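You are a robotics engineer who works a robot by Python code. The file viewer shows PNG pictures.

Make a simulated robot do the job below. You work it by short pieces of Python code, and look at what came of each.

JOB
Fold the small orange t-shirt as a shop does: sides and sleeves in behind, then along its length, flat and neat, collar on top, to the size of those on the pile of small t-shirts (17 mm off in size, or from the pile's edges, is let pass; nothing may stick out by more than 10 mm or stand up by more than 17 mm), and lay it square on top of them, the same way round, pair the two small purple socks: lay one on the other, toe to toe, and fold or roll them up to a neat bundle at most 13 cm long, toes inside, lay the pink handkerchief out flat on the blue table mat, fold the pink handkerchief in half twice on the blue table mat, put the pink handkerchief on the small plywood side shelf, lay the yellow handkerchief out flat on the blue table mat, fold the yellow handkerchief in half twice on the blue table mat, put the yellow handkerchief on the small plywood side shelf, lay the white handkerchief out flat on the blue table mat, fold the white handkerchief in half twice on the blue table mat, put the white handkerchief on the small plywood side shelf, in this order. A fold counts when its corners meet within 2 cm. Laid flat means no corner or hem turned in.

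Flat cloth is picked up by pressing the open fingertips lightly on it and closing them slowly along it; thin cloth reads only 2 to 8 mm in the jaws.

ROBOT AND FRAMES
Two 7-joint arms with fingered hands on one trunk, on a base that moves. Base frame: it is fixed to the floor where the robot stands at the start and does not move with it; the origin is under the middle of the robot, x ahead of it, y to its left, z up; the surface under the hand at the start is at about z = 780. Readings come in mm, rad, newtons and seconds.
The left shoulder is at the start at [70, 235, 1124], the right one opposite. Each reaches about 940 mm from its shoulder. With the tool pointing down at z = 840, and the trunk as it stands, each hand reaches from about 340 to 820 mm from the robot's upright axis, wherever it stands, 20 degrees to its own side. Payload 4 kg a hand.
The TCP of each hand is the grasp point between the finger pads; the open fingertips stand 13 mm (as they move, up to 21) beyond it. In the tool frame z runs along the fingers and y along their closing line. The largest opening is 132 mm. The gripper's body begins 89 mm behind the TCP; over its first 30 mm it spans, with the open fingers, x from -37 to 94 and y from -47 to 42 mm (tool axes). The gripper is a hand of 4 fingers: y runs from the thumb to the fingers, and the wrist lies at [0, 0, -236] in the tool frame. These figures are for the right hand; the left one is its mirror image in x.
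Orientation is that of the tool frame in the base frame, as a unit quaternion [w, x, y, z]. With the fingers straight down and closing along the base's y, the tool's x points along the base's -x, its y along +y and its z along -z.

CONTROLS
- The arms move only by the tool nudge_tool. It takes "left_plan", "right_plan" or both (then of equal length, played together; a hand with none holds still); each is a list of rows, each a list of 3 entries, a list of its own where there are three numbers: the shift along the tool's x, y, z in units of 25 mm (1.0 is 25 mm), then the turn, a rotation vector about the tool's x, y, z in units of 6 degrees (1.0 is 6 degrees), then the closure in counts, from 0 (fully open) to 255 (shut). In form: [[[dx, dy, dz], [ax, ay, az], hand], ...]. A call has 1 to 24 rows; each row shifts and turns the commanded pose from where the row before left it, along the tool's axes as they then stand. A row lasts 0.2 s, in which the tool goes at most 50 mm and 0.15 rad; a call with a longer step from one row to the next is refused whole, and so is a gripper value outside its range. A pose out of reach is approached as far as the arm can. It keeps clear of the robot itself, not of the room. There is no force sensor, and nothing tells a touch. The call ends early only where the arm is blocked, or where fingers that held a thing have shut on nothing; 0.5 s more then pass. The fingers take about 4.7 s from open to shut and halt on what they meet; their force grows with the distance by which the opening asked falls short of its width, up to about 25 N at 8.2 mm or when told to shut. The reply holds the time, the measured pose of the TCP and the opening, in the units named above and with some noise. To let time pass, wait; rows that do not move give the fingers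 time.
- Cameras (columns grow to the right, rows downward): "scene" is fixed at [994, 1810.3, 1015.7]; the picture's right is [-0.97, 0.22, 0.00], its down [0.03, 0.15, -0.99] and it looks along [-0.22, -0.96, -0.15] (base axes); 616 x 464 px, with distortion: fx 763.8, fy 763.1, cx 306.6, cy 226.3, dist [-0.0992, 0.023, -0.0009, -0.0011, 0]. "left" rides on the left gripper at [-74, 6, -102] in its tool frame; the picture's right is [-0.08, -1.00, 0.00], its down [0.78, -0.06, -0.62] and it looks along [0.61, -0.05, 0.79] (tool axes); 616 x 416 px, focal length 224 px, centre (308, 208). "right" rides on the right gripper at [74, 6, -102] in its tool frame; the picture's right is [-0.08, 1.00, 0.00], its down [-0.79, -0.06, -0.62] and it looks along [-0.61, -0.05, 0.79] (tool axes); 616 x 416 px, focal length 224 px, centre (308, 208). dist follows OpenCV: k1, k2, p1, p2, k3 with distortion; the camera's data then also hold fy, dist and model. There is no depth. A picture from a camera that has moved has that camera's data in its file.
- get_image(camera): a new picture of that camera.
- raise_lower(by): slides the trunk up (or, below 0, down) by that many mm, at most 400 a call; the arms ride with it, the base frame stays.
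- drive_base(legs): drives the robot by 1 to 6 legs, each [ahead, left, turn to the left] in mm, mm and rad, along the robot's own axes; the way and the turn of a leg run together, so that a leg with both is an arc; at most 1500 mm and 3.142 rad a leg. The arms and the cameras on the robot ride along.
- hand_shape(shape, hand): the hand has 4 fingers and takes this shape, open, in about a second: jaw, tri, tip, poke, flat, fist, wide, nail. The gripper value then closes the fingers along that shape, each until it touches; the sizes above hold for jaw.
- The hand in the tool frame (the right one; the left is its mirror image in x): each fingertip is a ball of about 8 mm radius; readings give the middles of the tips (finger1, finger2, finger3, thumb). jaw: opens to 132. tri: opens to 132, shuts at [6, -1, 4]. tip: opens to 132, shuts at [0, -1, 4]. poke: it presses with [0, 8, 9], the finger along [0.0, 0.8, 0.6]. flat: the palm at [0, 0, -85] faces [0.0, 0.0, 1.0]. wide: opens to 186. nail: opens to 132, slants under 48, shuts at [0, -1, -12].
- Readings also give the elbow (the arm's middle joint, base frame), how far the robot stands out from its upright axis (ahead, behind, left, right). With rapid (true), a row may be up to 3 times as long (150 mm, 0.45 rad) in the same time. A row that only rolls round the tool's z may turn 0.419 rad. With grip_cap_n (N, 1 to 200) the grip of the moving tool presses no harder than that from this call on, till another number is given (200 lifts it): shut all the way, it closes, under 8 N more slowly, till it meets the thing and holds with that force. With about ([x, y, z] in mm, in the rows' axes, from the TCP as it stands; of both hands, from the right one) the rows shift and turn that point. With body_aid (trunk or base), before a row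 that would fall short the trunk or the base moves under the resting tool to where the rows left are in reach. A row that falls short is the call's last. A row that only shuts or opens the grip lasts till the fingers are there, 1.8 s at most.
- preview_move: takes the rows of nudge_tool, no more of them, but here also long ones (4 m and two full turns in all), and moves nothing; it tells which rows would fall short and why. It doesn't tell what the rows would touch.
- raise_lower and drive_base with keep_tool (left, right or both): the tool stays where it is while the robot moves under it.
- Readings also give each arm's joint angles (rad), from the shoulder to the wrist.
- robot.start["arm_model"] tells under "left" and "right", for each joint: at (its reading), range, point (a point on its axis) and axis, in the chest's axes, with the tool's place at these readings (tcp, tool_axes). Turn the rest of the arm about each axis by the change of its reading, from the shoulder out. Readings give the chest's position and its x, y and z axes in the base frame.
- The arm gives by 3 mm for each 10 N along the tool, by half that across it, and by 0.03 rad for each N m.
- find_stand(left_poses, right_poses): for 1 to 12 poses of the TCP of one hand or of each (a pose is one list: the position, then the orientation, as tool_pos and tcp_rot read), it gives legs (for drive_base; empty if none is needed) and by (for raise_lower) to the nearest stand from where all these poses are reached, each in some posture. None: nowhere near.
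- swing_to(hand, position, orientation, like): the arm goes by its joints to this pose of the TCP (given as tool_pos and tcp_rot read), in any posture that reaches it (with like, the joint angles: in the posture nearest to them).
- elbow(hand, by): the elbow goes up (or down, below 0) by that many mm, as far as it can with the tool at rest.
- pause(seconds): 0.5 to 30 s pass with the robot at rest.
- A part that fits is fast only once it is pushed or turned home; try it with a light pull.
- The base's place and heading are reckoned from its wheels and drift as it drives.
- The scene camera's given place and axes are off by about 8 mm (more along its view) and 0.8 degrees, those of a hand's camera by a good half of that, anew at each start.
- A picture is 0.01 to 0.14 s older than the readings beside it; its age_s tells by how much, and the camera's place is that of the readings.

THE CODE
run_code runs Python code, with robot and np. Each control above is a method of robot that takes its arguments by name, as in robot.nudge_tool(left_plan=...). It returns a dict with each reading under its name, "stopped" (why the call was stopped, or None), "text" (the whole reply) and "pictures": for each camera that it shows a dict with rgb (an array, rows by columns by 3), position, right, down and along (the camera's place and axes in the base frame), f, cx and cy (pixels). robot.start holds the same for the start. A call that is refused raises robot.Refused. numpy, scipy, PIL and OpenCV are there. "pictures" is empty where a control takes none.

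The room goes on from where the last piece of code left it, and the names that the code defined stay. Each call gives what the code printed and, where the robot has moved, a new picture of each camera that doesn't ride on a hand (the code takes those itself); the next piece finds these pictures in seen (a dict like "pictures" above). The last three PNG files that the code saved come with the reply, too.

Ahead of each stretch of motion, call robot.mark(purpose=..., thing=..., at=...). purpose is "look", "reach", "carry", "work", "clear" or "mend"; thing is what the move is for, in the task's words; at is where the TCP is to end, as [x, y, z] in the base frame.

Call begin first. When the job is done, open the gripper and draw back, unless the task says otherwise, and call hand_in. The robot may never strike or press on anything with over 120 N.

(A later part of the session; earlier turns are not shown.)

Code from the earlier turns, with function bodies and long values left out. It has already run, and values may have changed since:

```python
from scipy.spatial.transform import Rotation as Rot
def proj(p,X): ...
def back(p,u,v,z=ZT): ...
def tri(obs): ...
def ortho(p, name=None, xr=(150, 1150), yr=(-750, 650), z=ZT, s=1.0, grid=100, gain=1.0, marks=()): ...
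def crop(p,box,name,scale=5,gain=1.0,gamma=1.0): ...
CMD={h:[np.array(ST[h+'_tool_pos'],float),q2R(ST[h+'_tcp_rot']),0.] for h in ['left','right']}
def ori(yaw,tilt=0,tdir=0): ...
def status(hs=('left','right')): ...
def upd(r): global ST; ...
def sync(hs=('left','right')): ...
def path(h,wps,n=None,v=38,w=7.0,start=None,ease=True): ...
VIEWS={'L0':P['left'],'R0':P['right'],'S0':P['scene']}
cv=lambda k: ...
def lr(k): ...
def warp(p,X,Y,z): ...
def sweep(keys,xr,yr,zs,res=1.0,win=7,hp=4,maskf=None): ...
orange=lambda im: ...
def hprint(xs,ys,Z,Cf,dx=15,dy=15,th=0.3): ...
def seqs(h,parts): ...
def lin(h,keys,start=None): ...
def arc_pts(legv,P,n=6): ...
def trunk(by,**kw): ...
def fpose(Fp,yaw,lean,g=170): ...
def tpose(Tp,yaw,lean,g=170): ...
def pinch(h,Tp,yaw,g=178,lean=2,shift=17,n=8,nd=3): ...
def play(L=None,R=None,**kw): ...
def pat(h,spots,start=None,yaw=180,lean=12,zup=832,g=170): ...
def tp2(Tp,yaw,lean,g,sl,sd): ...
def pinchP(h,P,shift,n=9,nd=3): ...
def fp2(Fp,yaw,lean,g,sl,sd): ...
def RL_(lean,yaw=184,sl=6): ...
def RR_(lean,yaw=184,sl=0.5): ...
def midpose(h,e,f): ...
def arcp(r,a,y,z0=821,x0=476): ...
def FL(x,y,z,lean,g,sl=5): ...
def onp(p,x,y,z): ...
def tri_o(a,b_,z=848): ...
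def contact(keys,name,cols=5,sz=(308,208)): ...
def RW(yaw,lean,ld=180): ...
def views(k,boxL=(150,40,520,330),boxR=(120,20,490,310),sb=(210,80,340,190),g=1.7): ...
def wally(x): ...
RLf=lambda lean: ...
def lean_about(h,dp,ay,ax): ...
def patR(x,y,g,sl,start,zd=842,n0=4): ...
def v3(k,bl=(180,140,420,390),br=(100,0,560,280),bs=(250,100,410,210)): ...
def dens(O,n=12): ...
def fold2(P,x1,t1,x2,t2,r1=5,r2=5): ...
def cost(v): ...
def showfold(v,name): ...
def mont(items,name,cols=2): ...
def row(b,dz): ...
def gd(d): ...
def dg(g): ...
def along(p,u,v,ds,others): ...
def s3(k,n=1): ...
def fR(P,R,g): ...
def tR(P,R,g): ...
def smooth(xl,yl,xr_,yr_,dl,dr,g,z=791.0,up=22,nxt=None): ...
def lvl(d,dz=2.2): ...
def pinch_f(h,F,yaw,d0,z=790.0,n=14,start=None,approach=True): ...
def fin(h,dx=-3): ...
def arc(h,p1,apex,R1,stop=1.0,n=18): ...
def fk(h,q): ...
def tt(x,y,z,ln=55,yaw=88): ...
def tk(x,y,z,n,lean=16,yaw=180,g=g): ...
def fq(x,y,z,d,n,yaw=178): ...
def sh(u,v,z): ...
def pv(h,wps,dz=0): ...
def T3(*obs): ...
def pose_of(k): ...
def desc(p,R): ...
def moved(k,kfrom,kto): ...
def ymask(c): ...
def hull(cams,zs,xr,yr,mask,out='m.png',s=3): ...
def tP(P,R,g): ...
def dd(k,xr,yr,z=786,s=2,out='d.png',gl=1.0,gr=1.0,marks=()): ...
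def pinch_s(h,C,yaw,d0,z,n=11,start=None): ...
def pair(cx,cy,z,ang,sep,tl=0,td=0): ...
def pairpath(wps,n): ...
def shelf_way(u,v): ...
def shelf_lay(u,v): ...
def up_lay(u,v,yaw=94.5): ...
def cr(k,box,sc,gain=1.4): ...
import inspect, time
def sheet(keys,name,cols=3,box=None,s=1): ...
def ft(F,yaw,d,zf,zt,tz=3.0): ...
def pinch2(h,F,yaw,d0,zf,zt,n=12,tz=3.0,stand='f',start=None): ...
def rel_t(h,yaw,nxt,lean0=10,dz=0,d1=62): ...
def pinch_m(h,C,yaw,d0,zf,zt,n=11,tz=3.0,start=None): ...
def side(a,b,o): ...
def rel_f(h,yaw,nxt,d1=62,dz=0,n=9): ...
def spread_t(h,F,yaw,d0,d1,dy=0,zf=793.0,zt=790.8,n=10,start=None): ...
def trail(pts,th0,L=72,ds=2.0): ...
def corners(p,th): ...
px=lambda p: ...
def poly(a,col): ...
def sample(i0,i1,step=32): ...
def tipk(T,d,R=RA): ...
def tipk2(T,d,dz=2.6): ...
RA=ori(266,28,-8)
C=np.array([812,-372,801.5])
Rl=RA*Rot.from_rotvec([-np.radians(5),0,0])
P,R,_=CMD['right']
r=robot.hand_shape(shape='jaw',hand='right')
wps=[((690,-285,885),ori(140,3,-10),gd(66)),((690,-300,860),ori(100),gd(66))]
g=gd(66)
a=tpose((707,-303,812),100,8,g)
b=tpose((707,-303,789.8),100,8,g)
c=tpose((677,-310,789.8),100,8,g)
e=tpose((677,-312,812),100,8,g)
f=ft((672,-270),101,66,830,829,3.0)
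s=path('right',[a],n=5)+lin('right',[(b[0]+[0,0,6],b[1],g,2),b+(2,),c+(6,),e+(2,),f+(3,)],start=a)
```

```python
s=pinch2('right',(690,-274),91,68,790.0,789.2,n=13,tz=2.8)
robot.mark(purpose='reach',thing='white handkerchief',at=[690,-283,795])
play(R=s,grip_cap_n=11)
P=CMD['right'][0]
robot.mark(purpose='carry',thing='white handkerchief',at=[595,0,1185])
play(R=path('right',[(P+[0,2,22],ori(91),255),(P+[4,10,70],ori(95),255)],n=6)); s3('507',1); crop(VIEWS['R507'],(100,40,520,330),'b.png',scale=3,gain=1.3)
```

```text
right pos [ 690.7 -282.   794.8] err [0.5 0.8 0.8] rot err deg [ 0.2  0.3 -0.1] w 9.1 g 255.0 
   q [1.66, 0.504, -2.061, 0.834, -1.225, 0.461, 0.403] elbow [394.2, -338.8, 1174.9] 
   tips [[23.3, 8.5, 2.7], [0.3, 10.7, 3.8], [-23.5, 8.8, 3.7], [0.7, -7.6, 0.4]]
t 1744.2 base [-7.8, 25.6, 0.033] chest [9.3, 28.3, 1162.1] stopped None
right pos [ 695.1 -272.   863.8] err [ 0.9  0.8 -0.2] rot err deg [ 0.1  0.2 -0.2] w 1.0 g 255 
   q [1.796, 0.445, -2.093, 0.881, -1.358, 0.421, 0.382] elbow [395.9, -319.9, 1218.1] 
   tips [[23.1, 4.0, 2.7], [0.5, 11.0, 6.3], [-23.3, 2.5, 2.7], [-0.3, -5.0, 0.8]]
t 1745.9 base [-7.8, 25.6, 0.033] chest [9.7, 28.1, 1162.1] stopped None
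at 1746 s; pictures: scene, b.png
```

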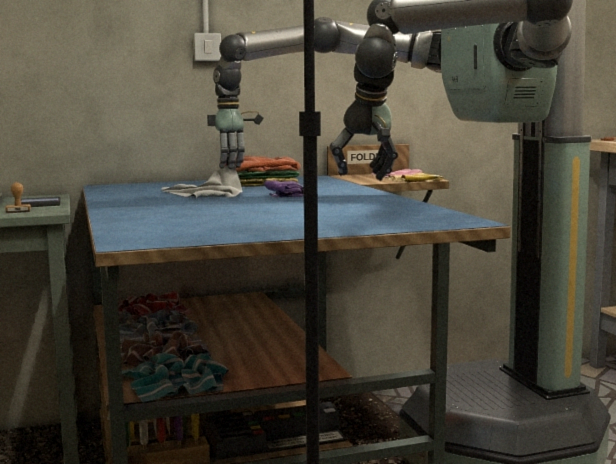

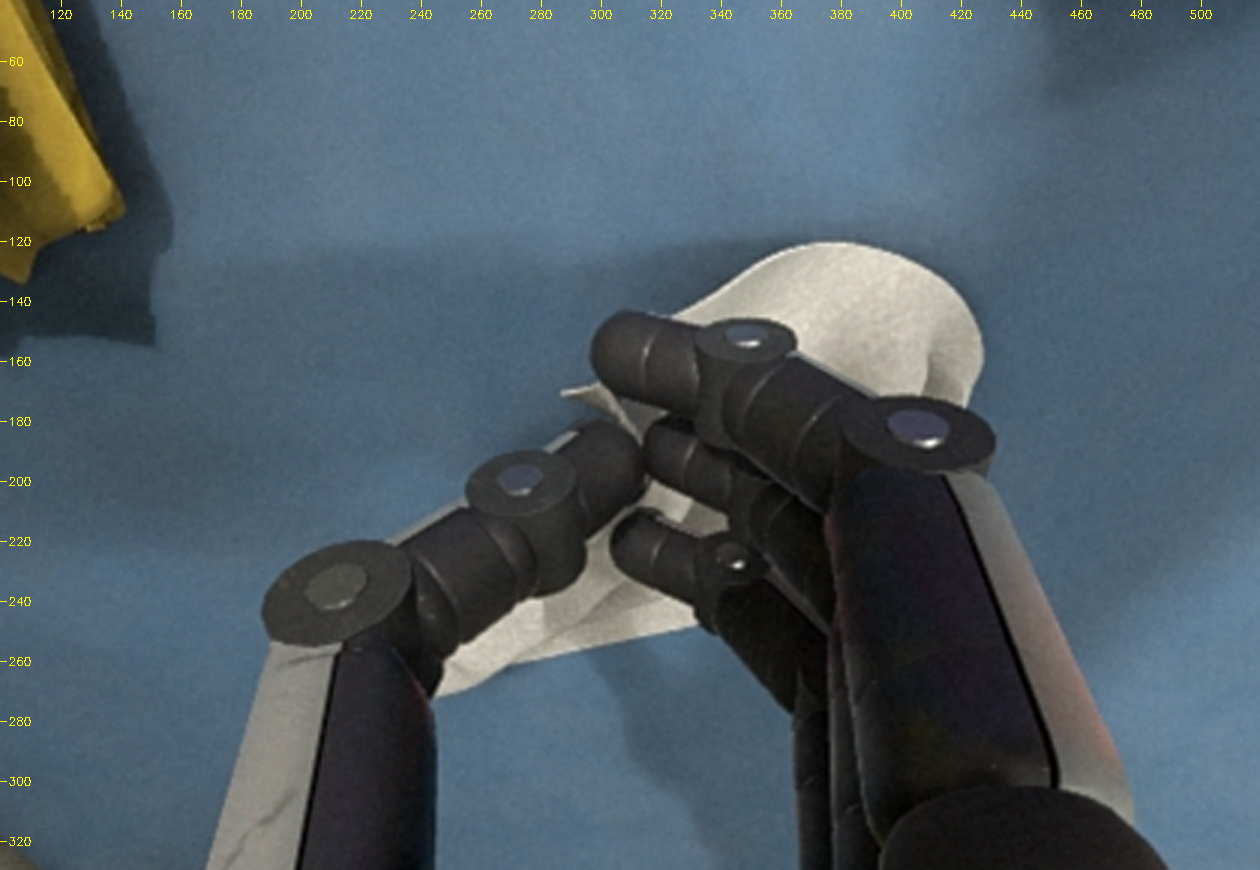

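```python
for k in ('R425','R426','R427','R428','R429','R430','R431','L425','L429','L430','L431','L432','R432'):
    p,R=pose_of(k); print(k,np.round(p),'z',np.round(R.apply([0,0,1]),2),'y',np.round(R.apply([0,1,0]),2))
sheet(['L425','L426','L427','L428','L429','L430','L431','L432','S428'][:8],'a.png',cols=3)
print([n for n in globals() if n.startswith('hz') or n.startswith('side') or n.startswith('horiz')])
```

```text
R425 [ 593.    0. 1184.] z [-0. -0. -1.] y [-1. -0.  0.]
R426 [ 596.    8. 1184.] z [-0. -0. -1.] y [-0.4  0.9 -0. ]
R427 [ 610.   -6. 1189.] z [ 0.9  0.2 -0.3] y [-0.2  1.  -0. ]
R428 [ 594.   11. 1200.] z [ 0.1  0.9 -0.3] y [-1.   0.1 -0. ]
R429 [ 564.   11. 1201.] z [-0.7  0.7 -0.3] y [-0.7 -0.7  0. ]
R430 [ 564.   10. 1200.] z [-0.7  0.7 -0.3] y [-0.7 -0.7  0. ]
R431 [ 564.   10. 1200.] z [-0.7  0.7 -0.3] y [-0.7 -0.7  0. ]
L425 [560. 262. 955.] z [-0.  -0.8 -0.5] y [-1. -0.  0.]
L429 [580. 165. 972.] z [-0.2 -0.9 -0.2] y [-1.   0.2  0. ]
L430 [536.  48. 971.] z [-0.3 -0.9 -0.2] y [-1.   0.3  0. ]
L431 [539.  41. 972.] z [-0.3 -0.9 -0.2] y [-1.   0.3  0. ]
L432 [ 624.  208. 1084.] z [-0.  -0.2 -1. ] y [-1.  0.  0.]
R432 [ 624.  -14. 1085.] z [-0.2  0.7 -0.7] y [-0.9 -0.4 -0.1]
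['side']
at 1746 s; pictures: a.png
```

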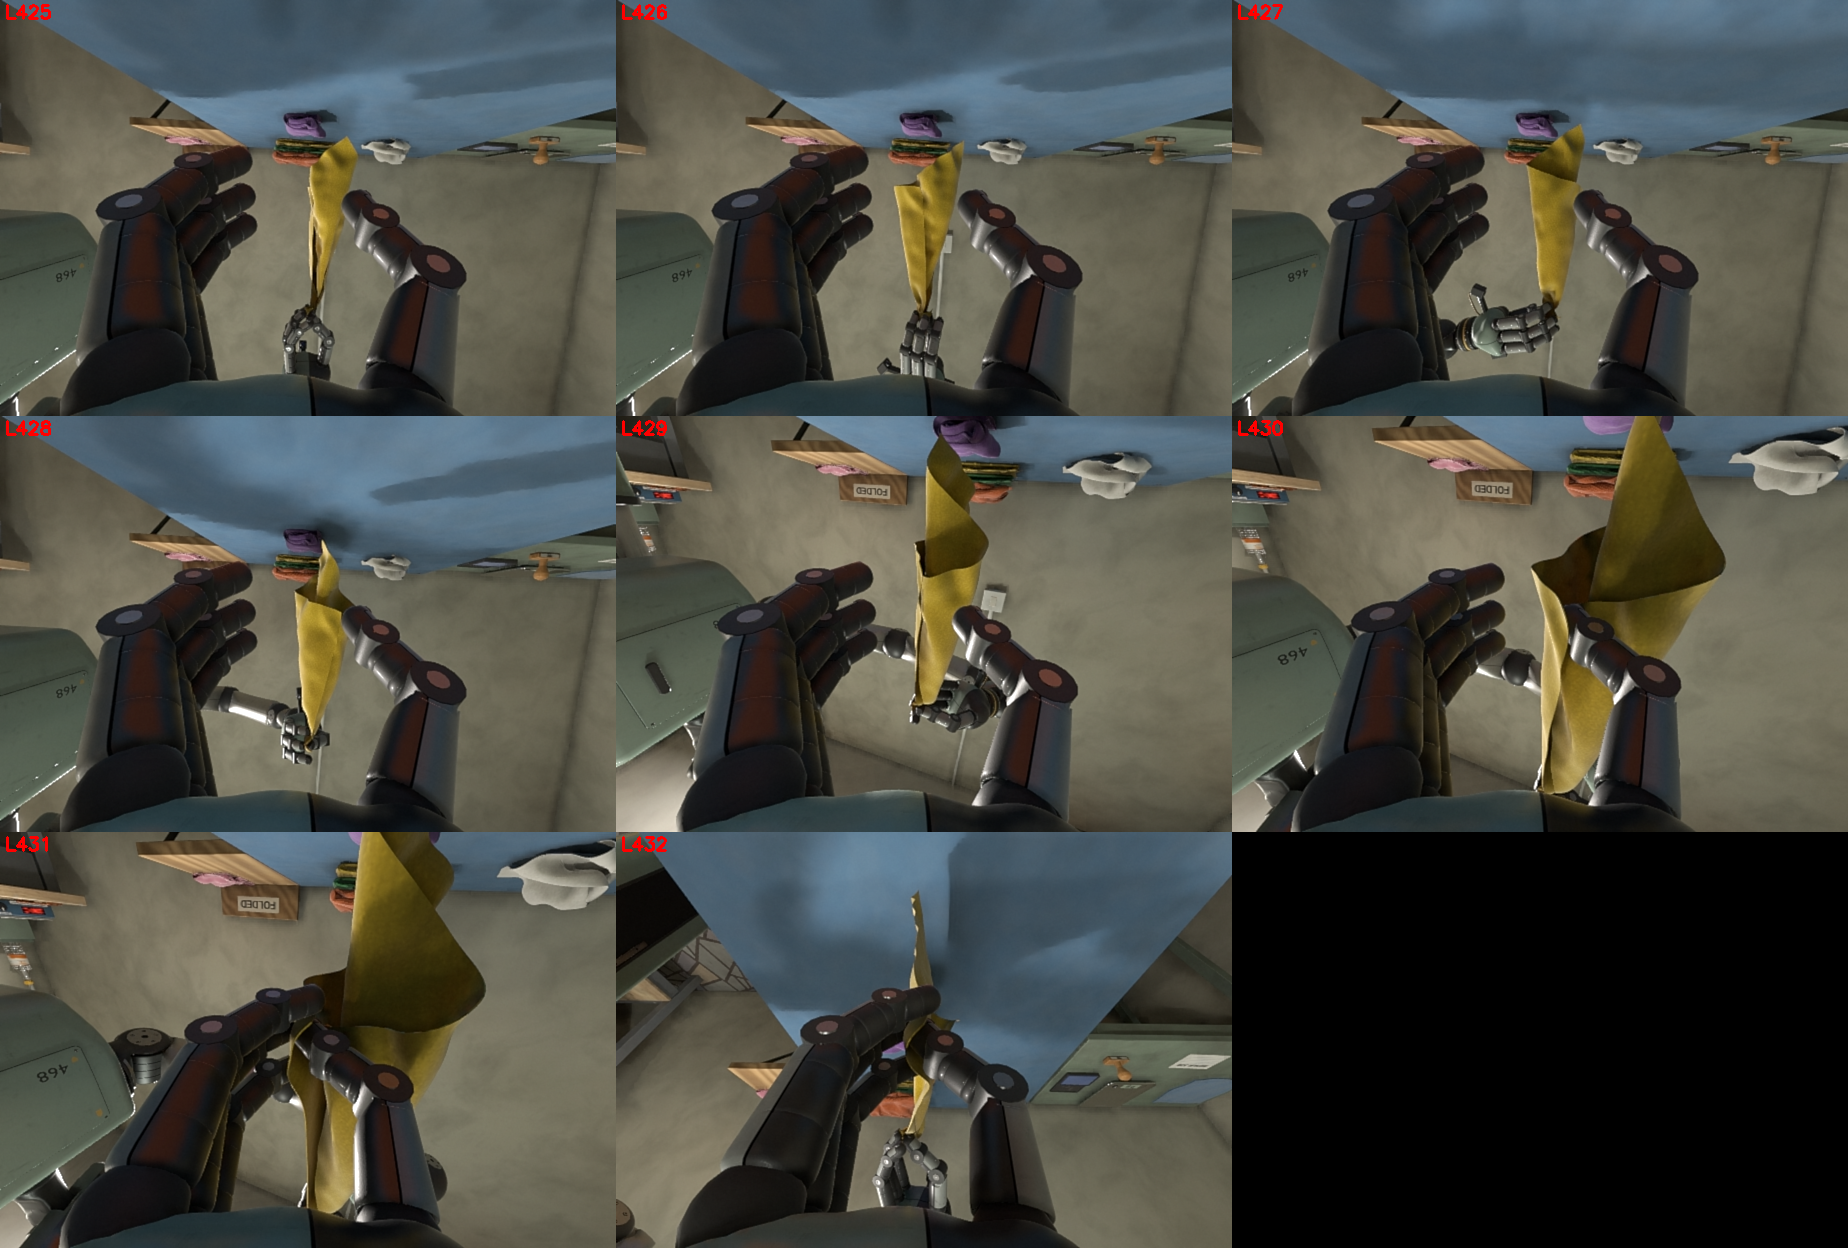

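```python
trunk(50); CMD['right'][2]=255
wr=[((700,-235,1040),ori(110,12,0),255),((680,-150,1165),ori(140,15,10),255),((600,0,1190),ori(180),255)]
wl=[((560,262,955),ori(180,60,270),gd(75))]
print(pv('right',wr))
sr=path('right',wr,n=20); sl=path('left',wl,n=12)
play(L=sl,R=sr); time.sleep(2.5); s3('508',1); crop(VIEWS['L508'],(220,90,420,340),'a.png',scale=5,gain=1.2); crop(VIEWS['S508'],(230,20,350,200),'b.png',scale=7,gain=1.4); side('a.png','b.png','a.png'); crop(VIEWS['R508'],(200,40,420,300),'c.png',scale=4,gain=1.2)
```

```text
None [10.7, 28.3, 1209.9] [-690.0, 250.0]
every row is in reach
['stopped in row 20 (right hand): the held thing left the tool; the commanded pose is now the measured one']
STOPPED stopped in row 20 (right hand): the held thing left the tool; the commanded pose is now the measured one
left pos [560.9 262.1 955.7] err [0.9 0.1 0.7] rot err deg [0.4 0.1 0.3] w 56.3 g 144.88636363636363 
   q [1.553, 1.068, -1.751, 1.508, -0.771, 0.909, -0.864] elbow [238.8, 560.8, 1201.1] 
   tips [[-23.3, 36.3, 5.4], [0.3, 35.8, 4.8], [23.0, 36.3, 5.7], [-0.4, -38.4, 2.7]]
right pos [ 596.9    0.5 1190.4] err [-3.1  0.5  0.4] rot err deg [ 0. -0. -0.] w 0.0 g 255 
   q [2.471, -0.079, -2.381, 1.127, -1.272, 1.15, -0.545] elbow [301.1, -149.1, 1466.2] 
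   tips [[23.0, 0.4, 3.9], [-0.1, 9.2, 8.6], [-23.2, 0.2, 4.1], [0.6, -1.6, 2.6]]
t 1752.3 base [-7.8, 25.6, 0.033] chest [10.2, 29.4, 1211.7] stopped stopped in row 20 (right hand): the held thing left the tool; the commanded pose is now the measured one
Traceback (most recent call last):
  File "code638", line 6, in <module>
    play(L=sl,R=sr); time.sleep(2.5); s3('508',1); crop(VIEWS['L508'],(220,90,420,340),'a.png',scale=5,gain=1.2); crop(VIEWS['S508'],(230,20,350,200),'b.png',scale=7,gain=1.4); side('a.png','b.png','a.png'); crop(VIEWS['R508'],(200,40,420,300),'c.png',scale=4,gain=1.2)
    ~~~~^^^^^^^^^^^
  File "code184", line 12, in play
    return _play0(L=O.get('left'),R=O.get('right'),**kw)
  File "code12", line 24, in play
    print('STOPPED',r['stopped']); status(seqs.keys()); sync(seqs.keys()); raise RuntimeError('stopped')
                                                                           ^^^^^^^^^^^^^^^^^^^^^^^^^^^^^
RuntimeError: stopped
at 1753 s; pictures: scene
```

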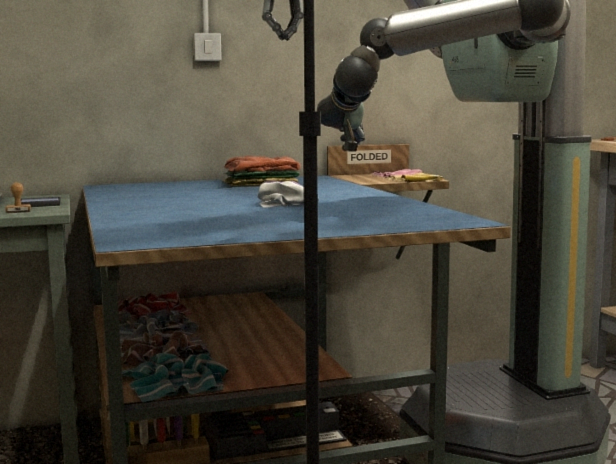

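```python
s3('508',2); lr('508'); ortho(cv('R508'),'a.png',z=795,xr=(450,760),yr=(-240,160),s=2.5,grid=50,gain=1.2); crop(VIEWS['S508'],(240,165,330,215),'b.png',scale=11,gain=1.3)
```

```text
at 1756 s; pictures: lr.png, a.png, b.png
```

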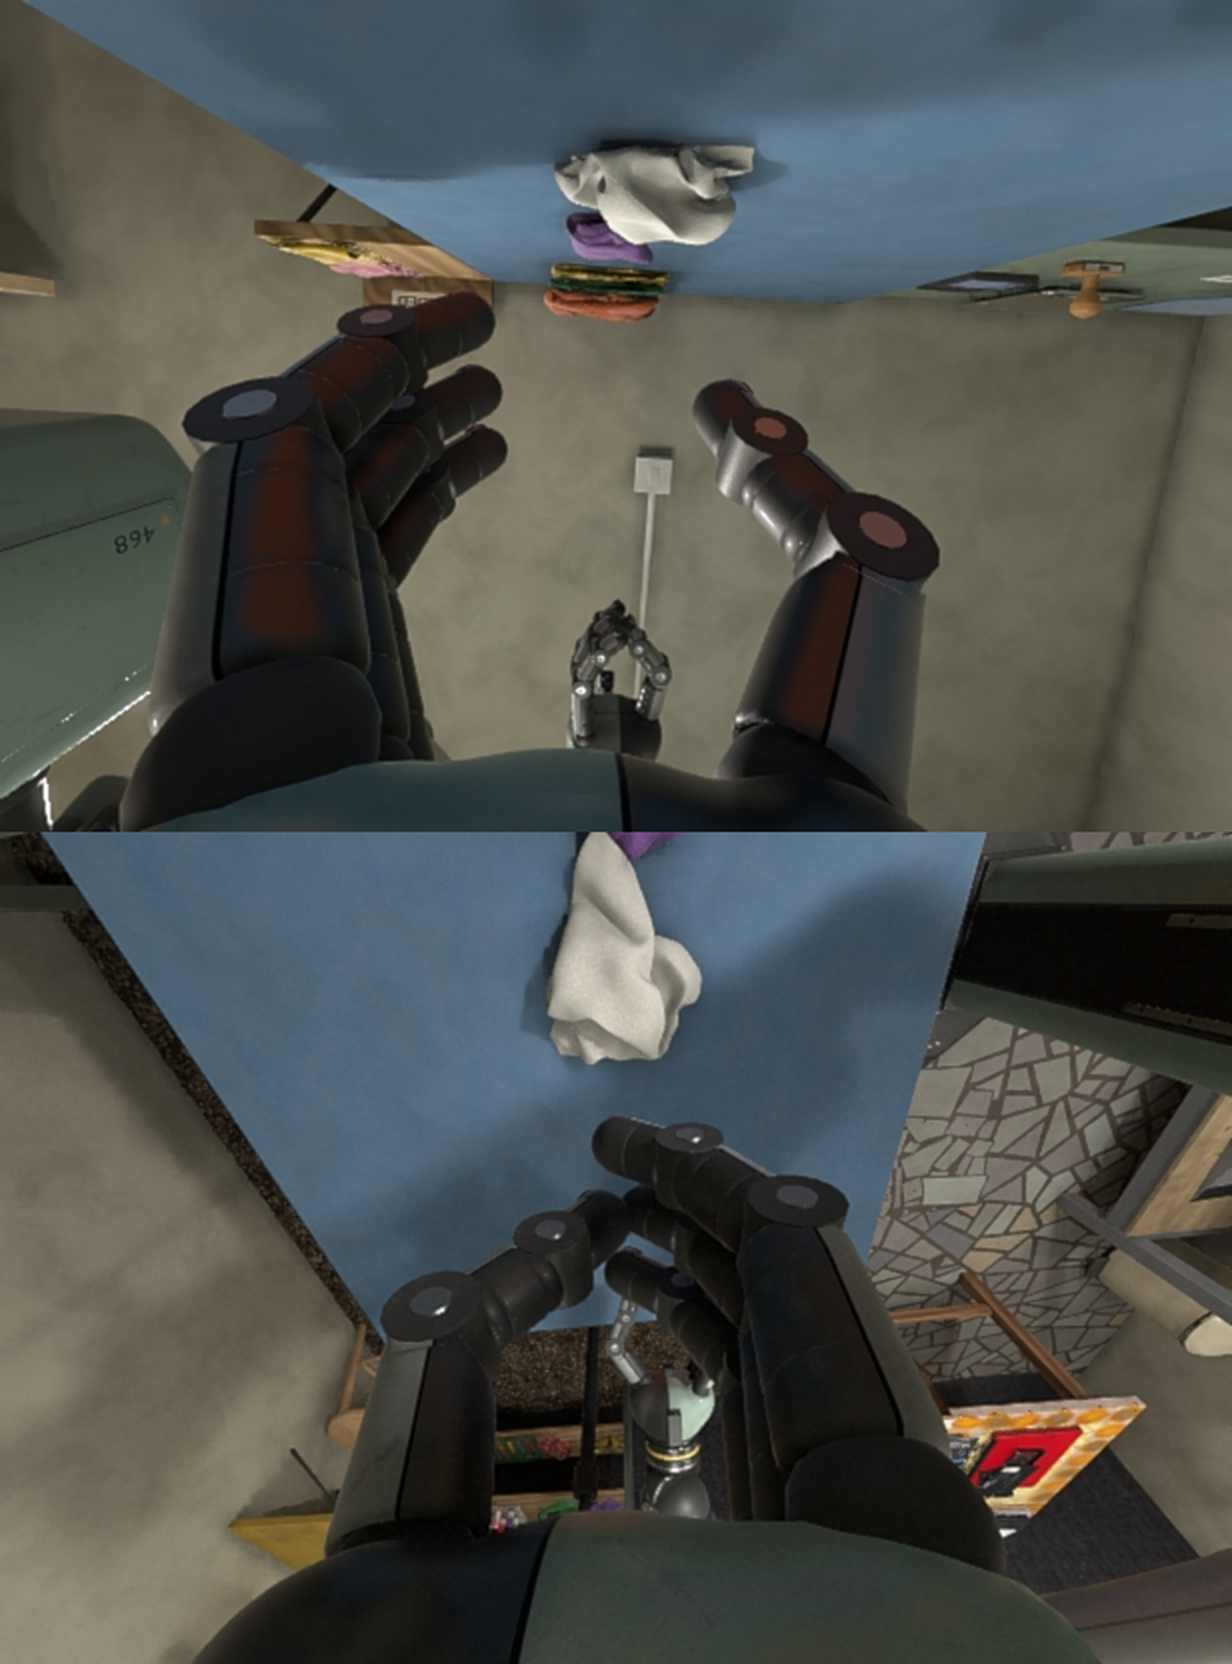

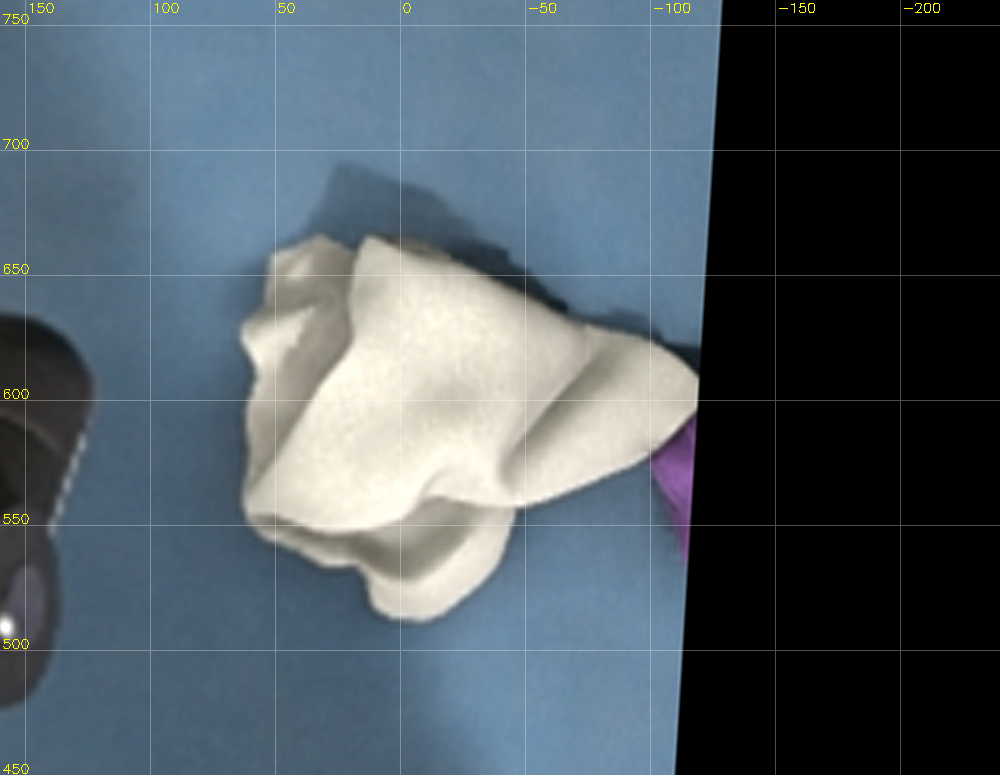

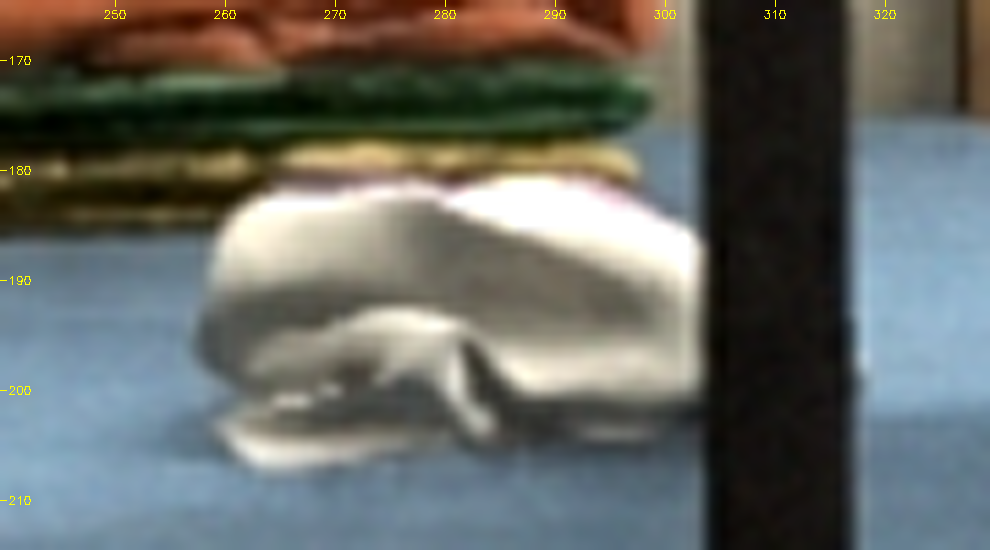

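```python
g=gd(75)
sr=path('right',[((600,35,930),ori(180),g)],n=11)
sl=path('left',[((600,235,900),ori(180,30,270),g)],n=9)
robot.mark(purpose='mend',thing='white handkerchief',at=[600,35,930])
play(L=sl,R=sr); s3('509',2); crop(VIEWS['R509'],(180,0,420,220),'a.png',scale=5,gain=1.2); crop(VIEWS['L509'],(210,150,410,300),'b.png',scale=6,gain=1.1)
```

```text
left pos [599.8 234.8 900.3] err [-0.2 -0.2  0.3] rot err deg [ 0.  -0.1  0.2] w 56.3 g 144.88636363636363 
   q [1.714, 0.78, -1.89, 1.468, -0.995, 0.513, -0.803] elbow [313.9, 497.0, 1239.0] 
   tips [[-23.3, 36.3, 5.4], [0.3, 35.8, 4.8], [23.0, 36.3, 5.7], [-0.4, -38.4, 2.7]]
right pos [600.9  34.2 931.1] err [ 0.9 -0.8  1.1] rot err deg [ 0.1 -0.2  0.1] w 57.0 g 144.88636363636363 
   q [2.005, 0.024, -2.196, 1.34, -1.056, 0.541, -0.213] elbow [394.1, -178.1, 1340.0] 
   tips [[22.8, 36.4, 4.9], [-0.4, 37.1, 4.9], [-23.4, 36.2, 4.5], [0.6, -37.3, 3.9]]
t 1758.8 base [-7.8, 25.6, 0.033] chest [10.7, 28.8, 1211.7] stopped None
at 1759 s; pictures: scene, a.png, b.png
```

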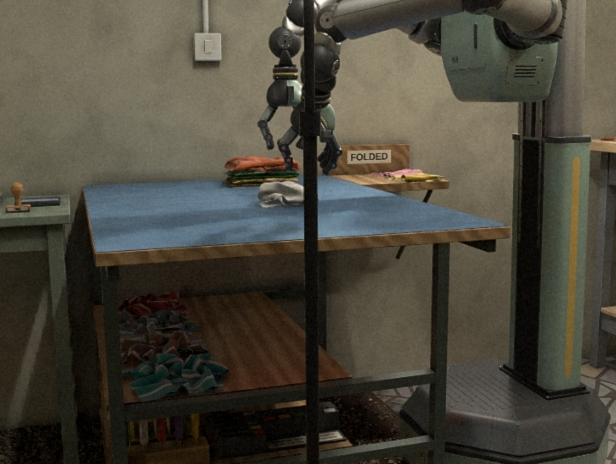

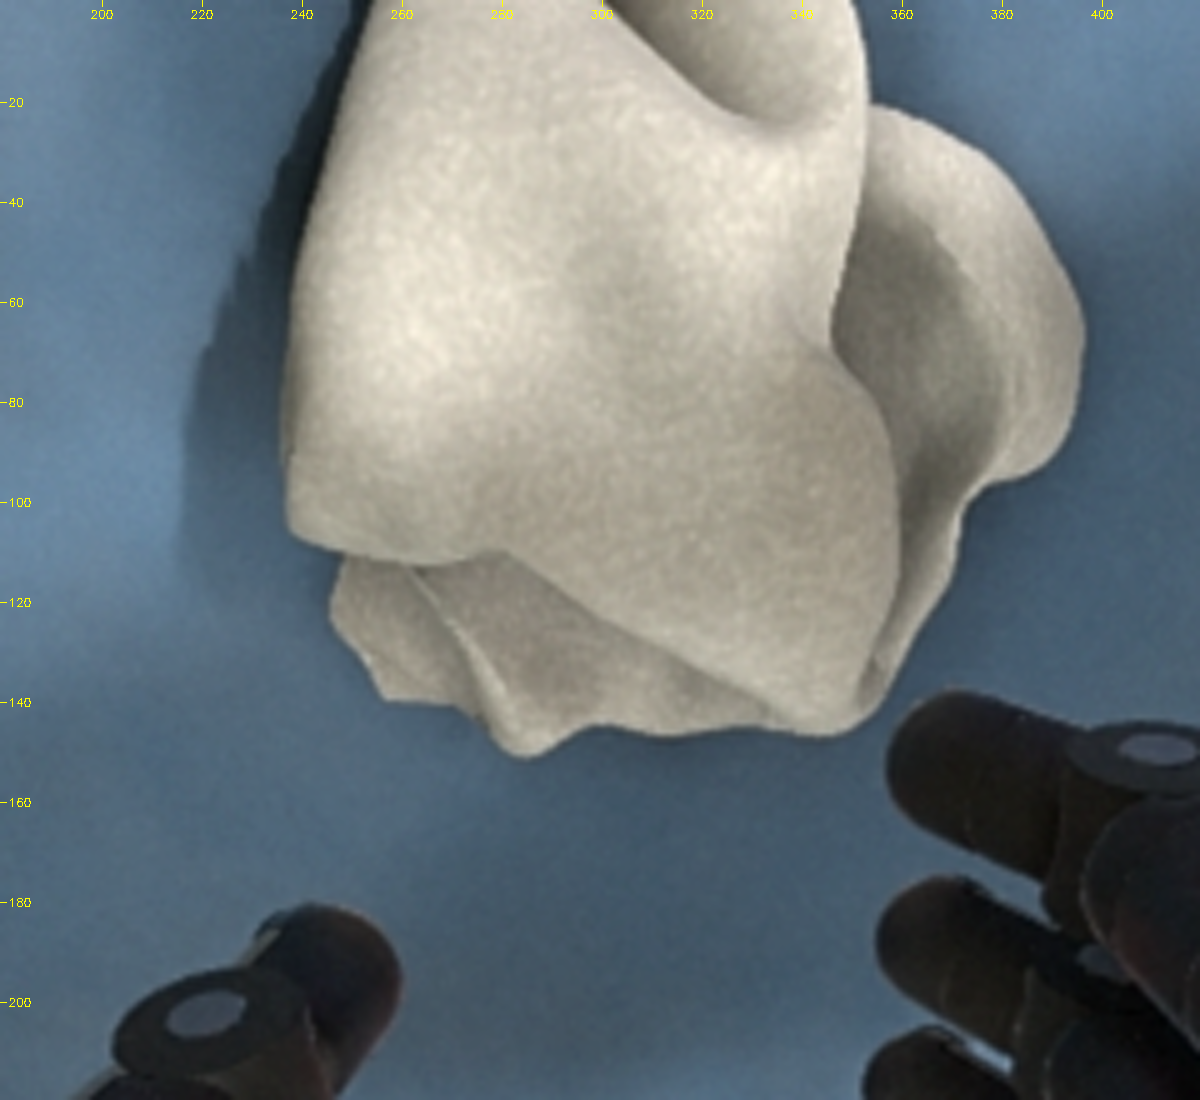

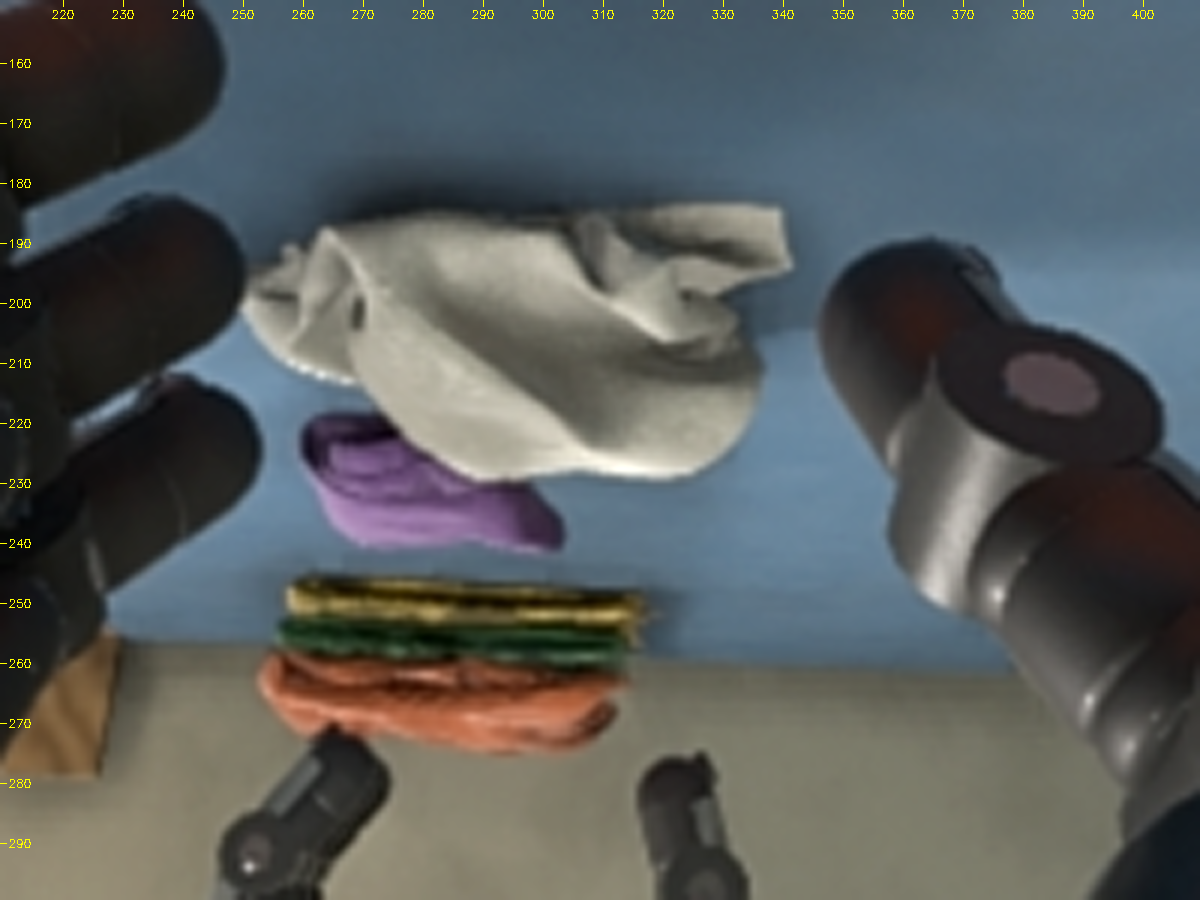

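```python
import inspect
status()
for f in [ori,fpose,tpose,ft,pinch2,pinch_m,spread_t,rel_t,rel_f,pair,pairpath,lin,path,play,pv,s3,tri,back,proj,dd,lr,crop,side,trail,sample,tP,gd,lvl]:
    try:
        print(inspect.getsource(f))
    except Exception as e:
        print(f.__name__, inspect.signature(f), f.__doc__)
```

```text
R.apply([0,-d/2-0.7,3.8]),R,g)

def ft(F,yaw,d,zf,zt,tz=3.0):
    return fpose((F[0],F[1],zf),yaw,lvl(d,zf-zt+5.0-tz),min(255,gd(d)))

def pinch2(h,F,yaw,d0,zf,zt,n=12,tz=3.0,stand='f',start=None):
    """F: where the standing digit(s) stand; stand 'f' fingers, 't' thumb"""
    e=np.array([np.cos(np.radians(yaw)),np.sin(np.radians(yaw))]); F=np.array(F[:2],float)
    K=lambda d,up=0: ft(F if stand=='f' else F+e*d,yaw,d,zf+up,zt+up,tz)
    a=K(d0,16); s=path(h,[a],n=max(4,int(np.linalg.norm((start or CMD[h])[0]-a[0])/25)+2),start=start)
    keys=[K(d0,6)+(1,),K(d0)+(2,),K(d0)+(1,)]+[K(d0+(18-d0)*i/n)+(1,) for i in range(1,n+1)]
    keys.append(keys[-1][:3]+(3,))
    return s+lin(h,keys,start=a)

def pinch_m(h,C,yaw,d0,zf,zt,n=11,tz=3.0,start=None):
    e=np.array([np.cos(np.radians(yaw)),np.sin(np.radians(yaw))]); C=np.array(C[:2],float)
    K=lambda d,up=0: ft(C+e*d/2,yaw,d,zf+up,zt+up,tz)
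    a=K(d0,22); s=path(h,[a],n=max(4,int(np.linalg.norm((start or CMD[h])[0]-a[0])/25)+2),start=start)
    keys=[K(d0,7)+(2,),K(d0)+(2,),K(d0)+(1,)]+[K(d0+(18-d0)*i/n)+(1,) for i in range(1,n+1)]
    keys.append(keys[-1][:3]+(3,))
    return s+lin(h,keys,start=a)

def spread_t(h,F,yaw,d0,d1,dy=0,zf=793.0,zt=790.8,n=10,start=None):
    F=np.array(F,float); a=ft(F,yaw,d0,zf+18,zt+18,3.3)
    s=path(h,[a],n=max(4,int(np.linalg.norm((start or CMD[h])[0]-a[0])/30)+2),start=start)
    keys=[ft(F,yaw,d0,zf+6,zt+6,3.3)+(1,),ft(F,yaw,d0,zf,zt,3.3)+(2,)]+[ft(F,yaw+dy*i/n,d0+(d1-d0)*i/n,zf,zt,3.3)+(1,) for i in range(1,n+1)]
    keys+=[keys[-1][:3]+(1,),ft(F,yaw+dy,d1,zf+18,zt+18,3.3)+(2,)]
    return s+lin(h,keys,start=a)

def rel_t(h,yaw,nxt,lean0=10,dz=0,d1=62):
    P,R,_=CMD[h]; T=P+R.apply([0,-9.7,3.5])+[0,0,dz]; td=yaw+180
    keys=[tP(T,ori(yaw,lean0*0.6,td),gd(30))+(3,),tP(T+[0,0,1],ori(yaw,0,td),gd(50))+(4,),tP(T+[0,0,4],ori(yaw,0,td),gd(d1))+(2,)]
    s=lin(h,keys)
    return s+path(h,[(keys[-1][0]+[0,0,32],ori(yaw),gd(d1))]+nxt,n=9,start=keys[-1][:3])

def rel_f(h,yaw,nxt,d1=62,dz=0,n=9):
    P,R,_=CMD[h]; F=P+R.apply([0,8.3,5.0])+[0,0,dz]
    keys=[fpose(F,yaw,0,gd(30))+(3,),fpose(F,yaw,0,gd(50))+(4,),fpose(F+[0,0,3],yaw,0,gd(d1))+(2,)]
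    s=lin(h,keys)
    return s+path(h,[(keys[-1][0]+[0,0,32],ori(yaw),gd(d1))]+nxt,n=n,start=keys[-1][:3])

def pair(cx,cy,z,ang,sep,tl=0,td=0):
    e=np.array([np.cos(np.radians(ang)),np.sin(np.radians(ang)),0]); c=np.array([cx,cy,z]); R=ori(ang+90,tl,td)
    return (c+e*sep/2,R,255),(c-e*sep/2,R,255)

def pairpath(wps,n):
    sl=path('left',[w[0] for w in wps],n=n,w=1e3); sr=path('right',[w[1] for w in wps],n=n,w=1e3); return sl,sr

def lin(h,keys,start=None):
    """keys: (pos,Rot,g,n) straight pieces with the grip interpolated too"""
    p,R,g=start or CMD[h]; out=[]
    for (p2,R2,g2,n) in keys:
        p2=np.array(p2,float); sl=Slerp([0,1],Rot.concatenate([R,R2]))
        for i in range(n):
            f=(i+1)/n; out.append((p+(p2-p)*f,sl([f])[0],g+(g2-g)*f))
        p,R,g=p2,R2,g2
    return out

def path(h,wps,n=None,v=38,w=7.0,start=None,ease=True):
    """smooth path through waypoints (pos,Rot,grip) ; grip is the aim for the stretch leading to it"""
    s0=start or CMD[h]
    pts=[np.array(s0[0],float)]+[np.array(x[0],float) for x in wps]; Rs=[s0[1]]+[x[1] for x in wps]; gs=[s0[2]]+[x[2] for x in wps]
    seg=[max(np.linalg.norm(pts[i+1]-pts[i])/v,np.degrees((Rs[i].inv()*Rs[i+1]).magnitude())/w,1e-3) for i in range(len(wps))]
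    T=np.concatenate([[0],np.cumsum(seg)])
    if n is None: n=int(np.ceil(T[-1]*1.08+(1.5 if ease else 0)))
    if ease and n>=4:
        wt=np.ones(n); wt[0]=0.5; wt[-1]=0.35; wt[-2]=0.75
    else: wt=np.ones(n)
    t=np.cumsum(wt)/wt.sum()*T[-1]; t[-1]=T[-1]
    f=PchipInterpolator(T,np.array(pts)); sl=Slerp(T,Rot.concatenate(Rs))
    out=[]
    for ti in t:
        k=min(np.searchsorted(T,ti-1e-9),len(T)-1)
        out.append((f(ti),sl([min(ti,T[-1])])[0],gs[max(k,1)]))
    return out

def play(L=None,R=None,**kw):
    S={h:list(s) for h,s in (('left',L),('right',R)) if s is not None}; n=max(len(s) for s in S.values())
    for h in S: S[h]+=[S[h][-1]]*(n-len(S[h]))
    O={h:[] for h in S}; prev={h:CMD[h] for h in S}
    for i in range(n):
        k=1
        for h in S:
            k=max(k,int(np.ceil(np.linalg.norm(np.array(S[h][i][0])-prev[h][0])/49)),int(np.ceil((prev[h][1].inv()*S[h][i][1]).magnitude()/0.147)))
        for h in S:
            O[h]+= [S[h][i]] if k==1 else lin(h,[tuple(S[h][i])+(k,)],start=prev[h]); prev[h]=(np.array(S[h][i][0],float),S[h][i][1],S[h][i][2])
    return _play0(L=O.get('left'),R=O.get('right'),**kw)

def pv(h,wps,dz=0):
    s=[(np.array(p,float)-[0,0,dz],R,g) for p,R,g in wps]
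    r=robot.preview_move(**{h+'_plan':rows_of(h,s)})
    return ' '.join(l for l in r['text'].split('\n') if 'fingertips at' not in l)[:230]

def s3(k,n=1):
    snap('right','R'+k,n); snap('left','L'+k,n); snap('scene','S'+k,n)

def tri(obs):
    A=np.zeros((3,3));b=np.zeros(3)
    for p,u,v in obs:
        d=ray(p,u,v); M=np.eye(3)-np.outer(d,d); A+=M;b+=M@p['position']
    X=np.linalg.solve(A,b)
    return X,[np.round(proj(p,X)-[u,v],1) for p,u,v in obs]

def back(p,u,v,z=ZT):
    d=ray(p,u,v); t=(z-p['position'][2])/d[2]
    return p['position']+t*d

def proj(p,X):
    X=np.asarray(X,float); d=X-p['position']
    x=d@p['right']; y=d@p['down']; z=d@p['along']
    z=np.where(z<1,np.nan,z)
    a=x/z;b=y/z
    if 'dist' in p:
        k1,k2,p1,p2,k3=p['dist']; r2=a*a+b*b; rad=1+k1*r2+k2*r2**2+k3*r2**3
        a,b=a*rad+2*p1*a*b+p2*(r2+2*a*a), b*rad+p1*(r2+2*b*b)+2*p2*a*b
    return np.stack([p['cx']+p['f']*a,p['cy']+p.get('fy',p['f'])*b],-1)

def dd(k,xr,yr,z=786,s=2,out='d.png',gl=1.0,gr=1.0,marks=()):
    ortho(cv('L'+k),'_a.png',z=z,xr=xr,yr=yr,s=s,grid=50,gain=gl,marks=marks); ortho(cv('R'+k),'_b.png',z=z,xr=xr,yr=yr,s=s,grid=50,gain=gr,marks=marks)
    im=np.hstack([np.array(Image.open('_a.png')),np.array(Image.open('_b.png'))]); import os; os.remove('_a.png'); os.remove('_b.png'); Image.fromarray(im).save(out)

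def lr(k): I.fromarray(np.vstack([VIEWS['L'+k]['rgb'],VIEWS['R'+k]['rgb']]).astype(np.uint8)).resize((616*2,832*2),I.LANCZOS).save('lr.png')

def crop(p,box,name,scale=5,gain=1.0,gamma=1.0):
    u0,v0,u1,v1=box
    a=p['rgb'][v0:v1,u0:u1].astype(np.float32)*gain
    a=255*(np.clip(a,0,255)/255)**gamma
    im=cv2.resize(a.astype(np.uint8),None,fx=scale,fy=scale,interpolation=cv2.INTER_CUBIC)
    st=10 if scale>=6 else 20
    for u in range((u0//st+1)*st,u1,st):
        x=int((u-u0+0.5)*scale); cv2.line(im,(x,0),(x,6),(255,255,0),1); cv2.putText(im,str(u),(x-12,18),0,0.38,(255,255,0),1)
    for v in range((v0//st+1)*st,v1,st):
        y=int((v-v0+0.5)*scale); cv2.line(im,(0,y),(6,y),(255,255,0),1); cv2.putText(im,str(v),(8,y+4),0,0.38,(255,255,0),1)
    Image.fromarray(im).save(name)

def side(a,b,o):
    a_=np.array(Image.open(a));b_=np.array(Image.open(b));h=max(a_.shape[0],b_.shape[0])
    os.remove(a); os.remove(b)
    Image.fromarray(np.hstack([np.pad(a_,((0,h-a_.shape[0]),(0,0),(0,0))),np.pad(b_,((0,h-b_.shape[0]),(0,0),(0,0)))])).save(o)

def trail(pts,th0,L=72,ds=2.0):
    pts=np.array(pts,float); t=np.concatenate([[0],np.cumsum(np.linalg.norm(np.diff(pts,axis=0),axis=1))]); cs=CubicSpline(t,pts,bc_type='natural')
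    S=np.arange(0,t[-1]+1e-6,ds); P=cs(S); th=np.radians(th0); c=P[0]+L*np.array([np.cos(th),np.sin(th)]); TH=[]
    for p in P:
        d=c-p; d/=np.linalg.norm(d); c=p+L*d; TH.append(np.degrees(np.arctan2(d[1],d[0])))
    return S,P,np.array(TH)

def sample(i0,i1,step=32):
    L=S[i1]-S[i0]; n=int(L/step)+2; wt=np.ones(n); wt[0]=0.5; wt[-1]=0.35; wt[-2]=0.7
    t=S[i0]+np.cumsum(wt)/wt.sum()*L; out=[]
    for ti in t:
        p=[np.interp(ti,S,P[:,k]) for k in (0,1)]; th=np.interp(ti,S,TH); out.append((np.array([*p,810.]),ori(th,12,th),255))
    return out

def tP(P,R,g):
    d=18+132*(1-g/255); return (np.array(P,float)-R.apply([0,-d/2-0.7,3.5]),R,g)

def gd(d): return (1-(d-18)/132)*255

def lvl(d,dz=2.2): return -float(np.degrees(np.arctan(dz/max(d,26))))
at 1759 s; pictures: none, as the robot has not moved
```

```python
s3('510',3); lr('510')
crop(VIEWS['S510'],(200,150,616,400),'s.png',scale=3)
```

```text
at 1759 s; pictures: lr.png, s.png
```

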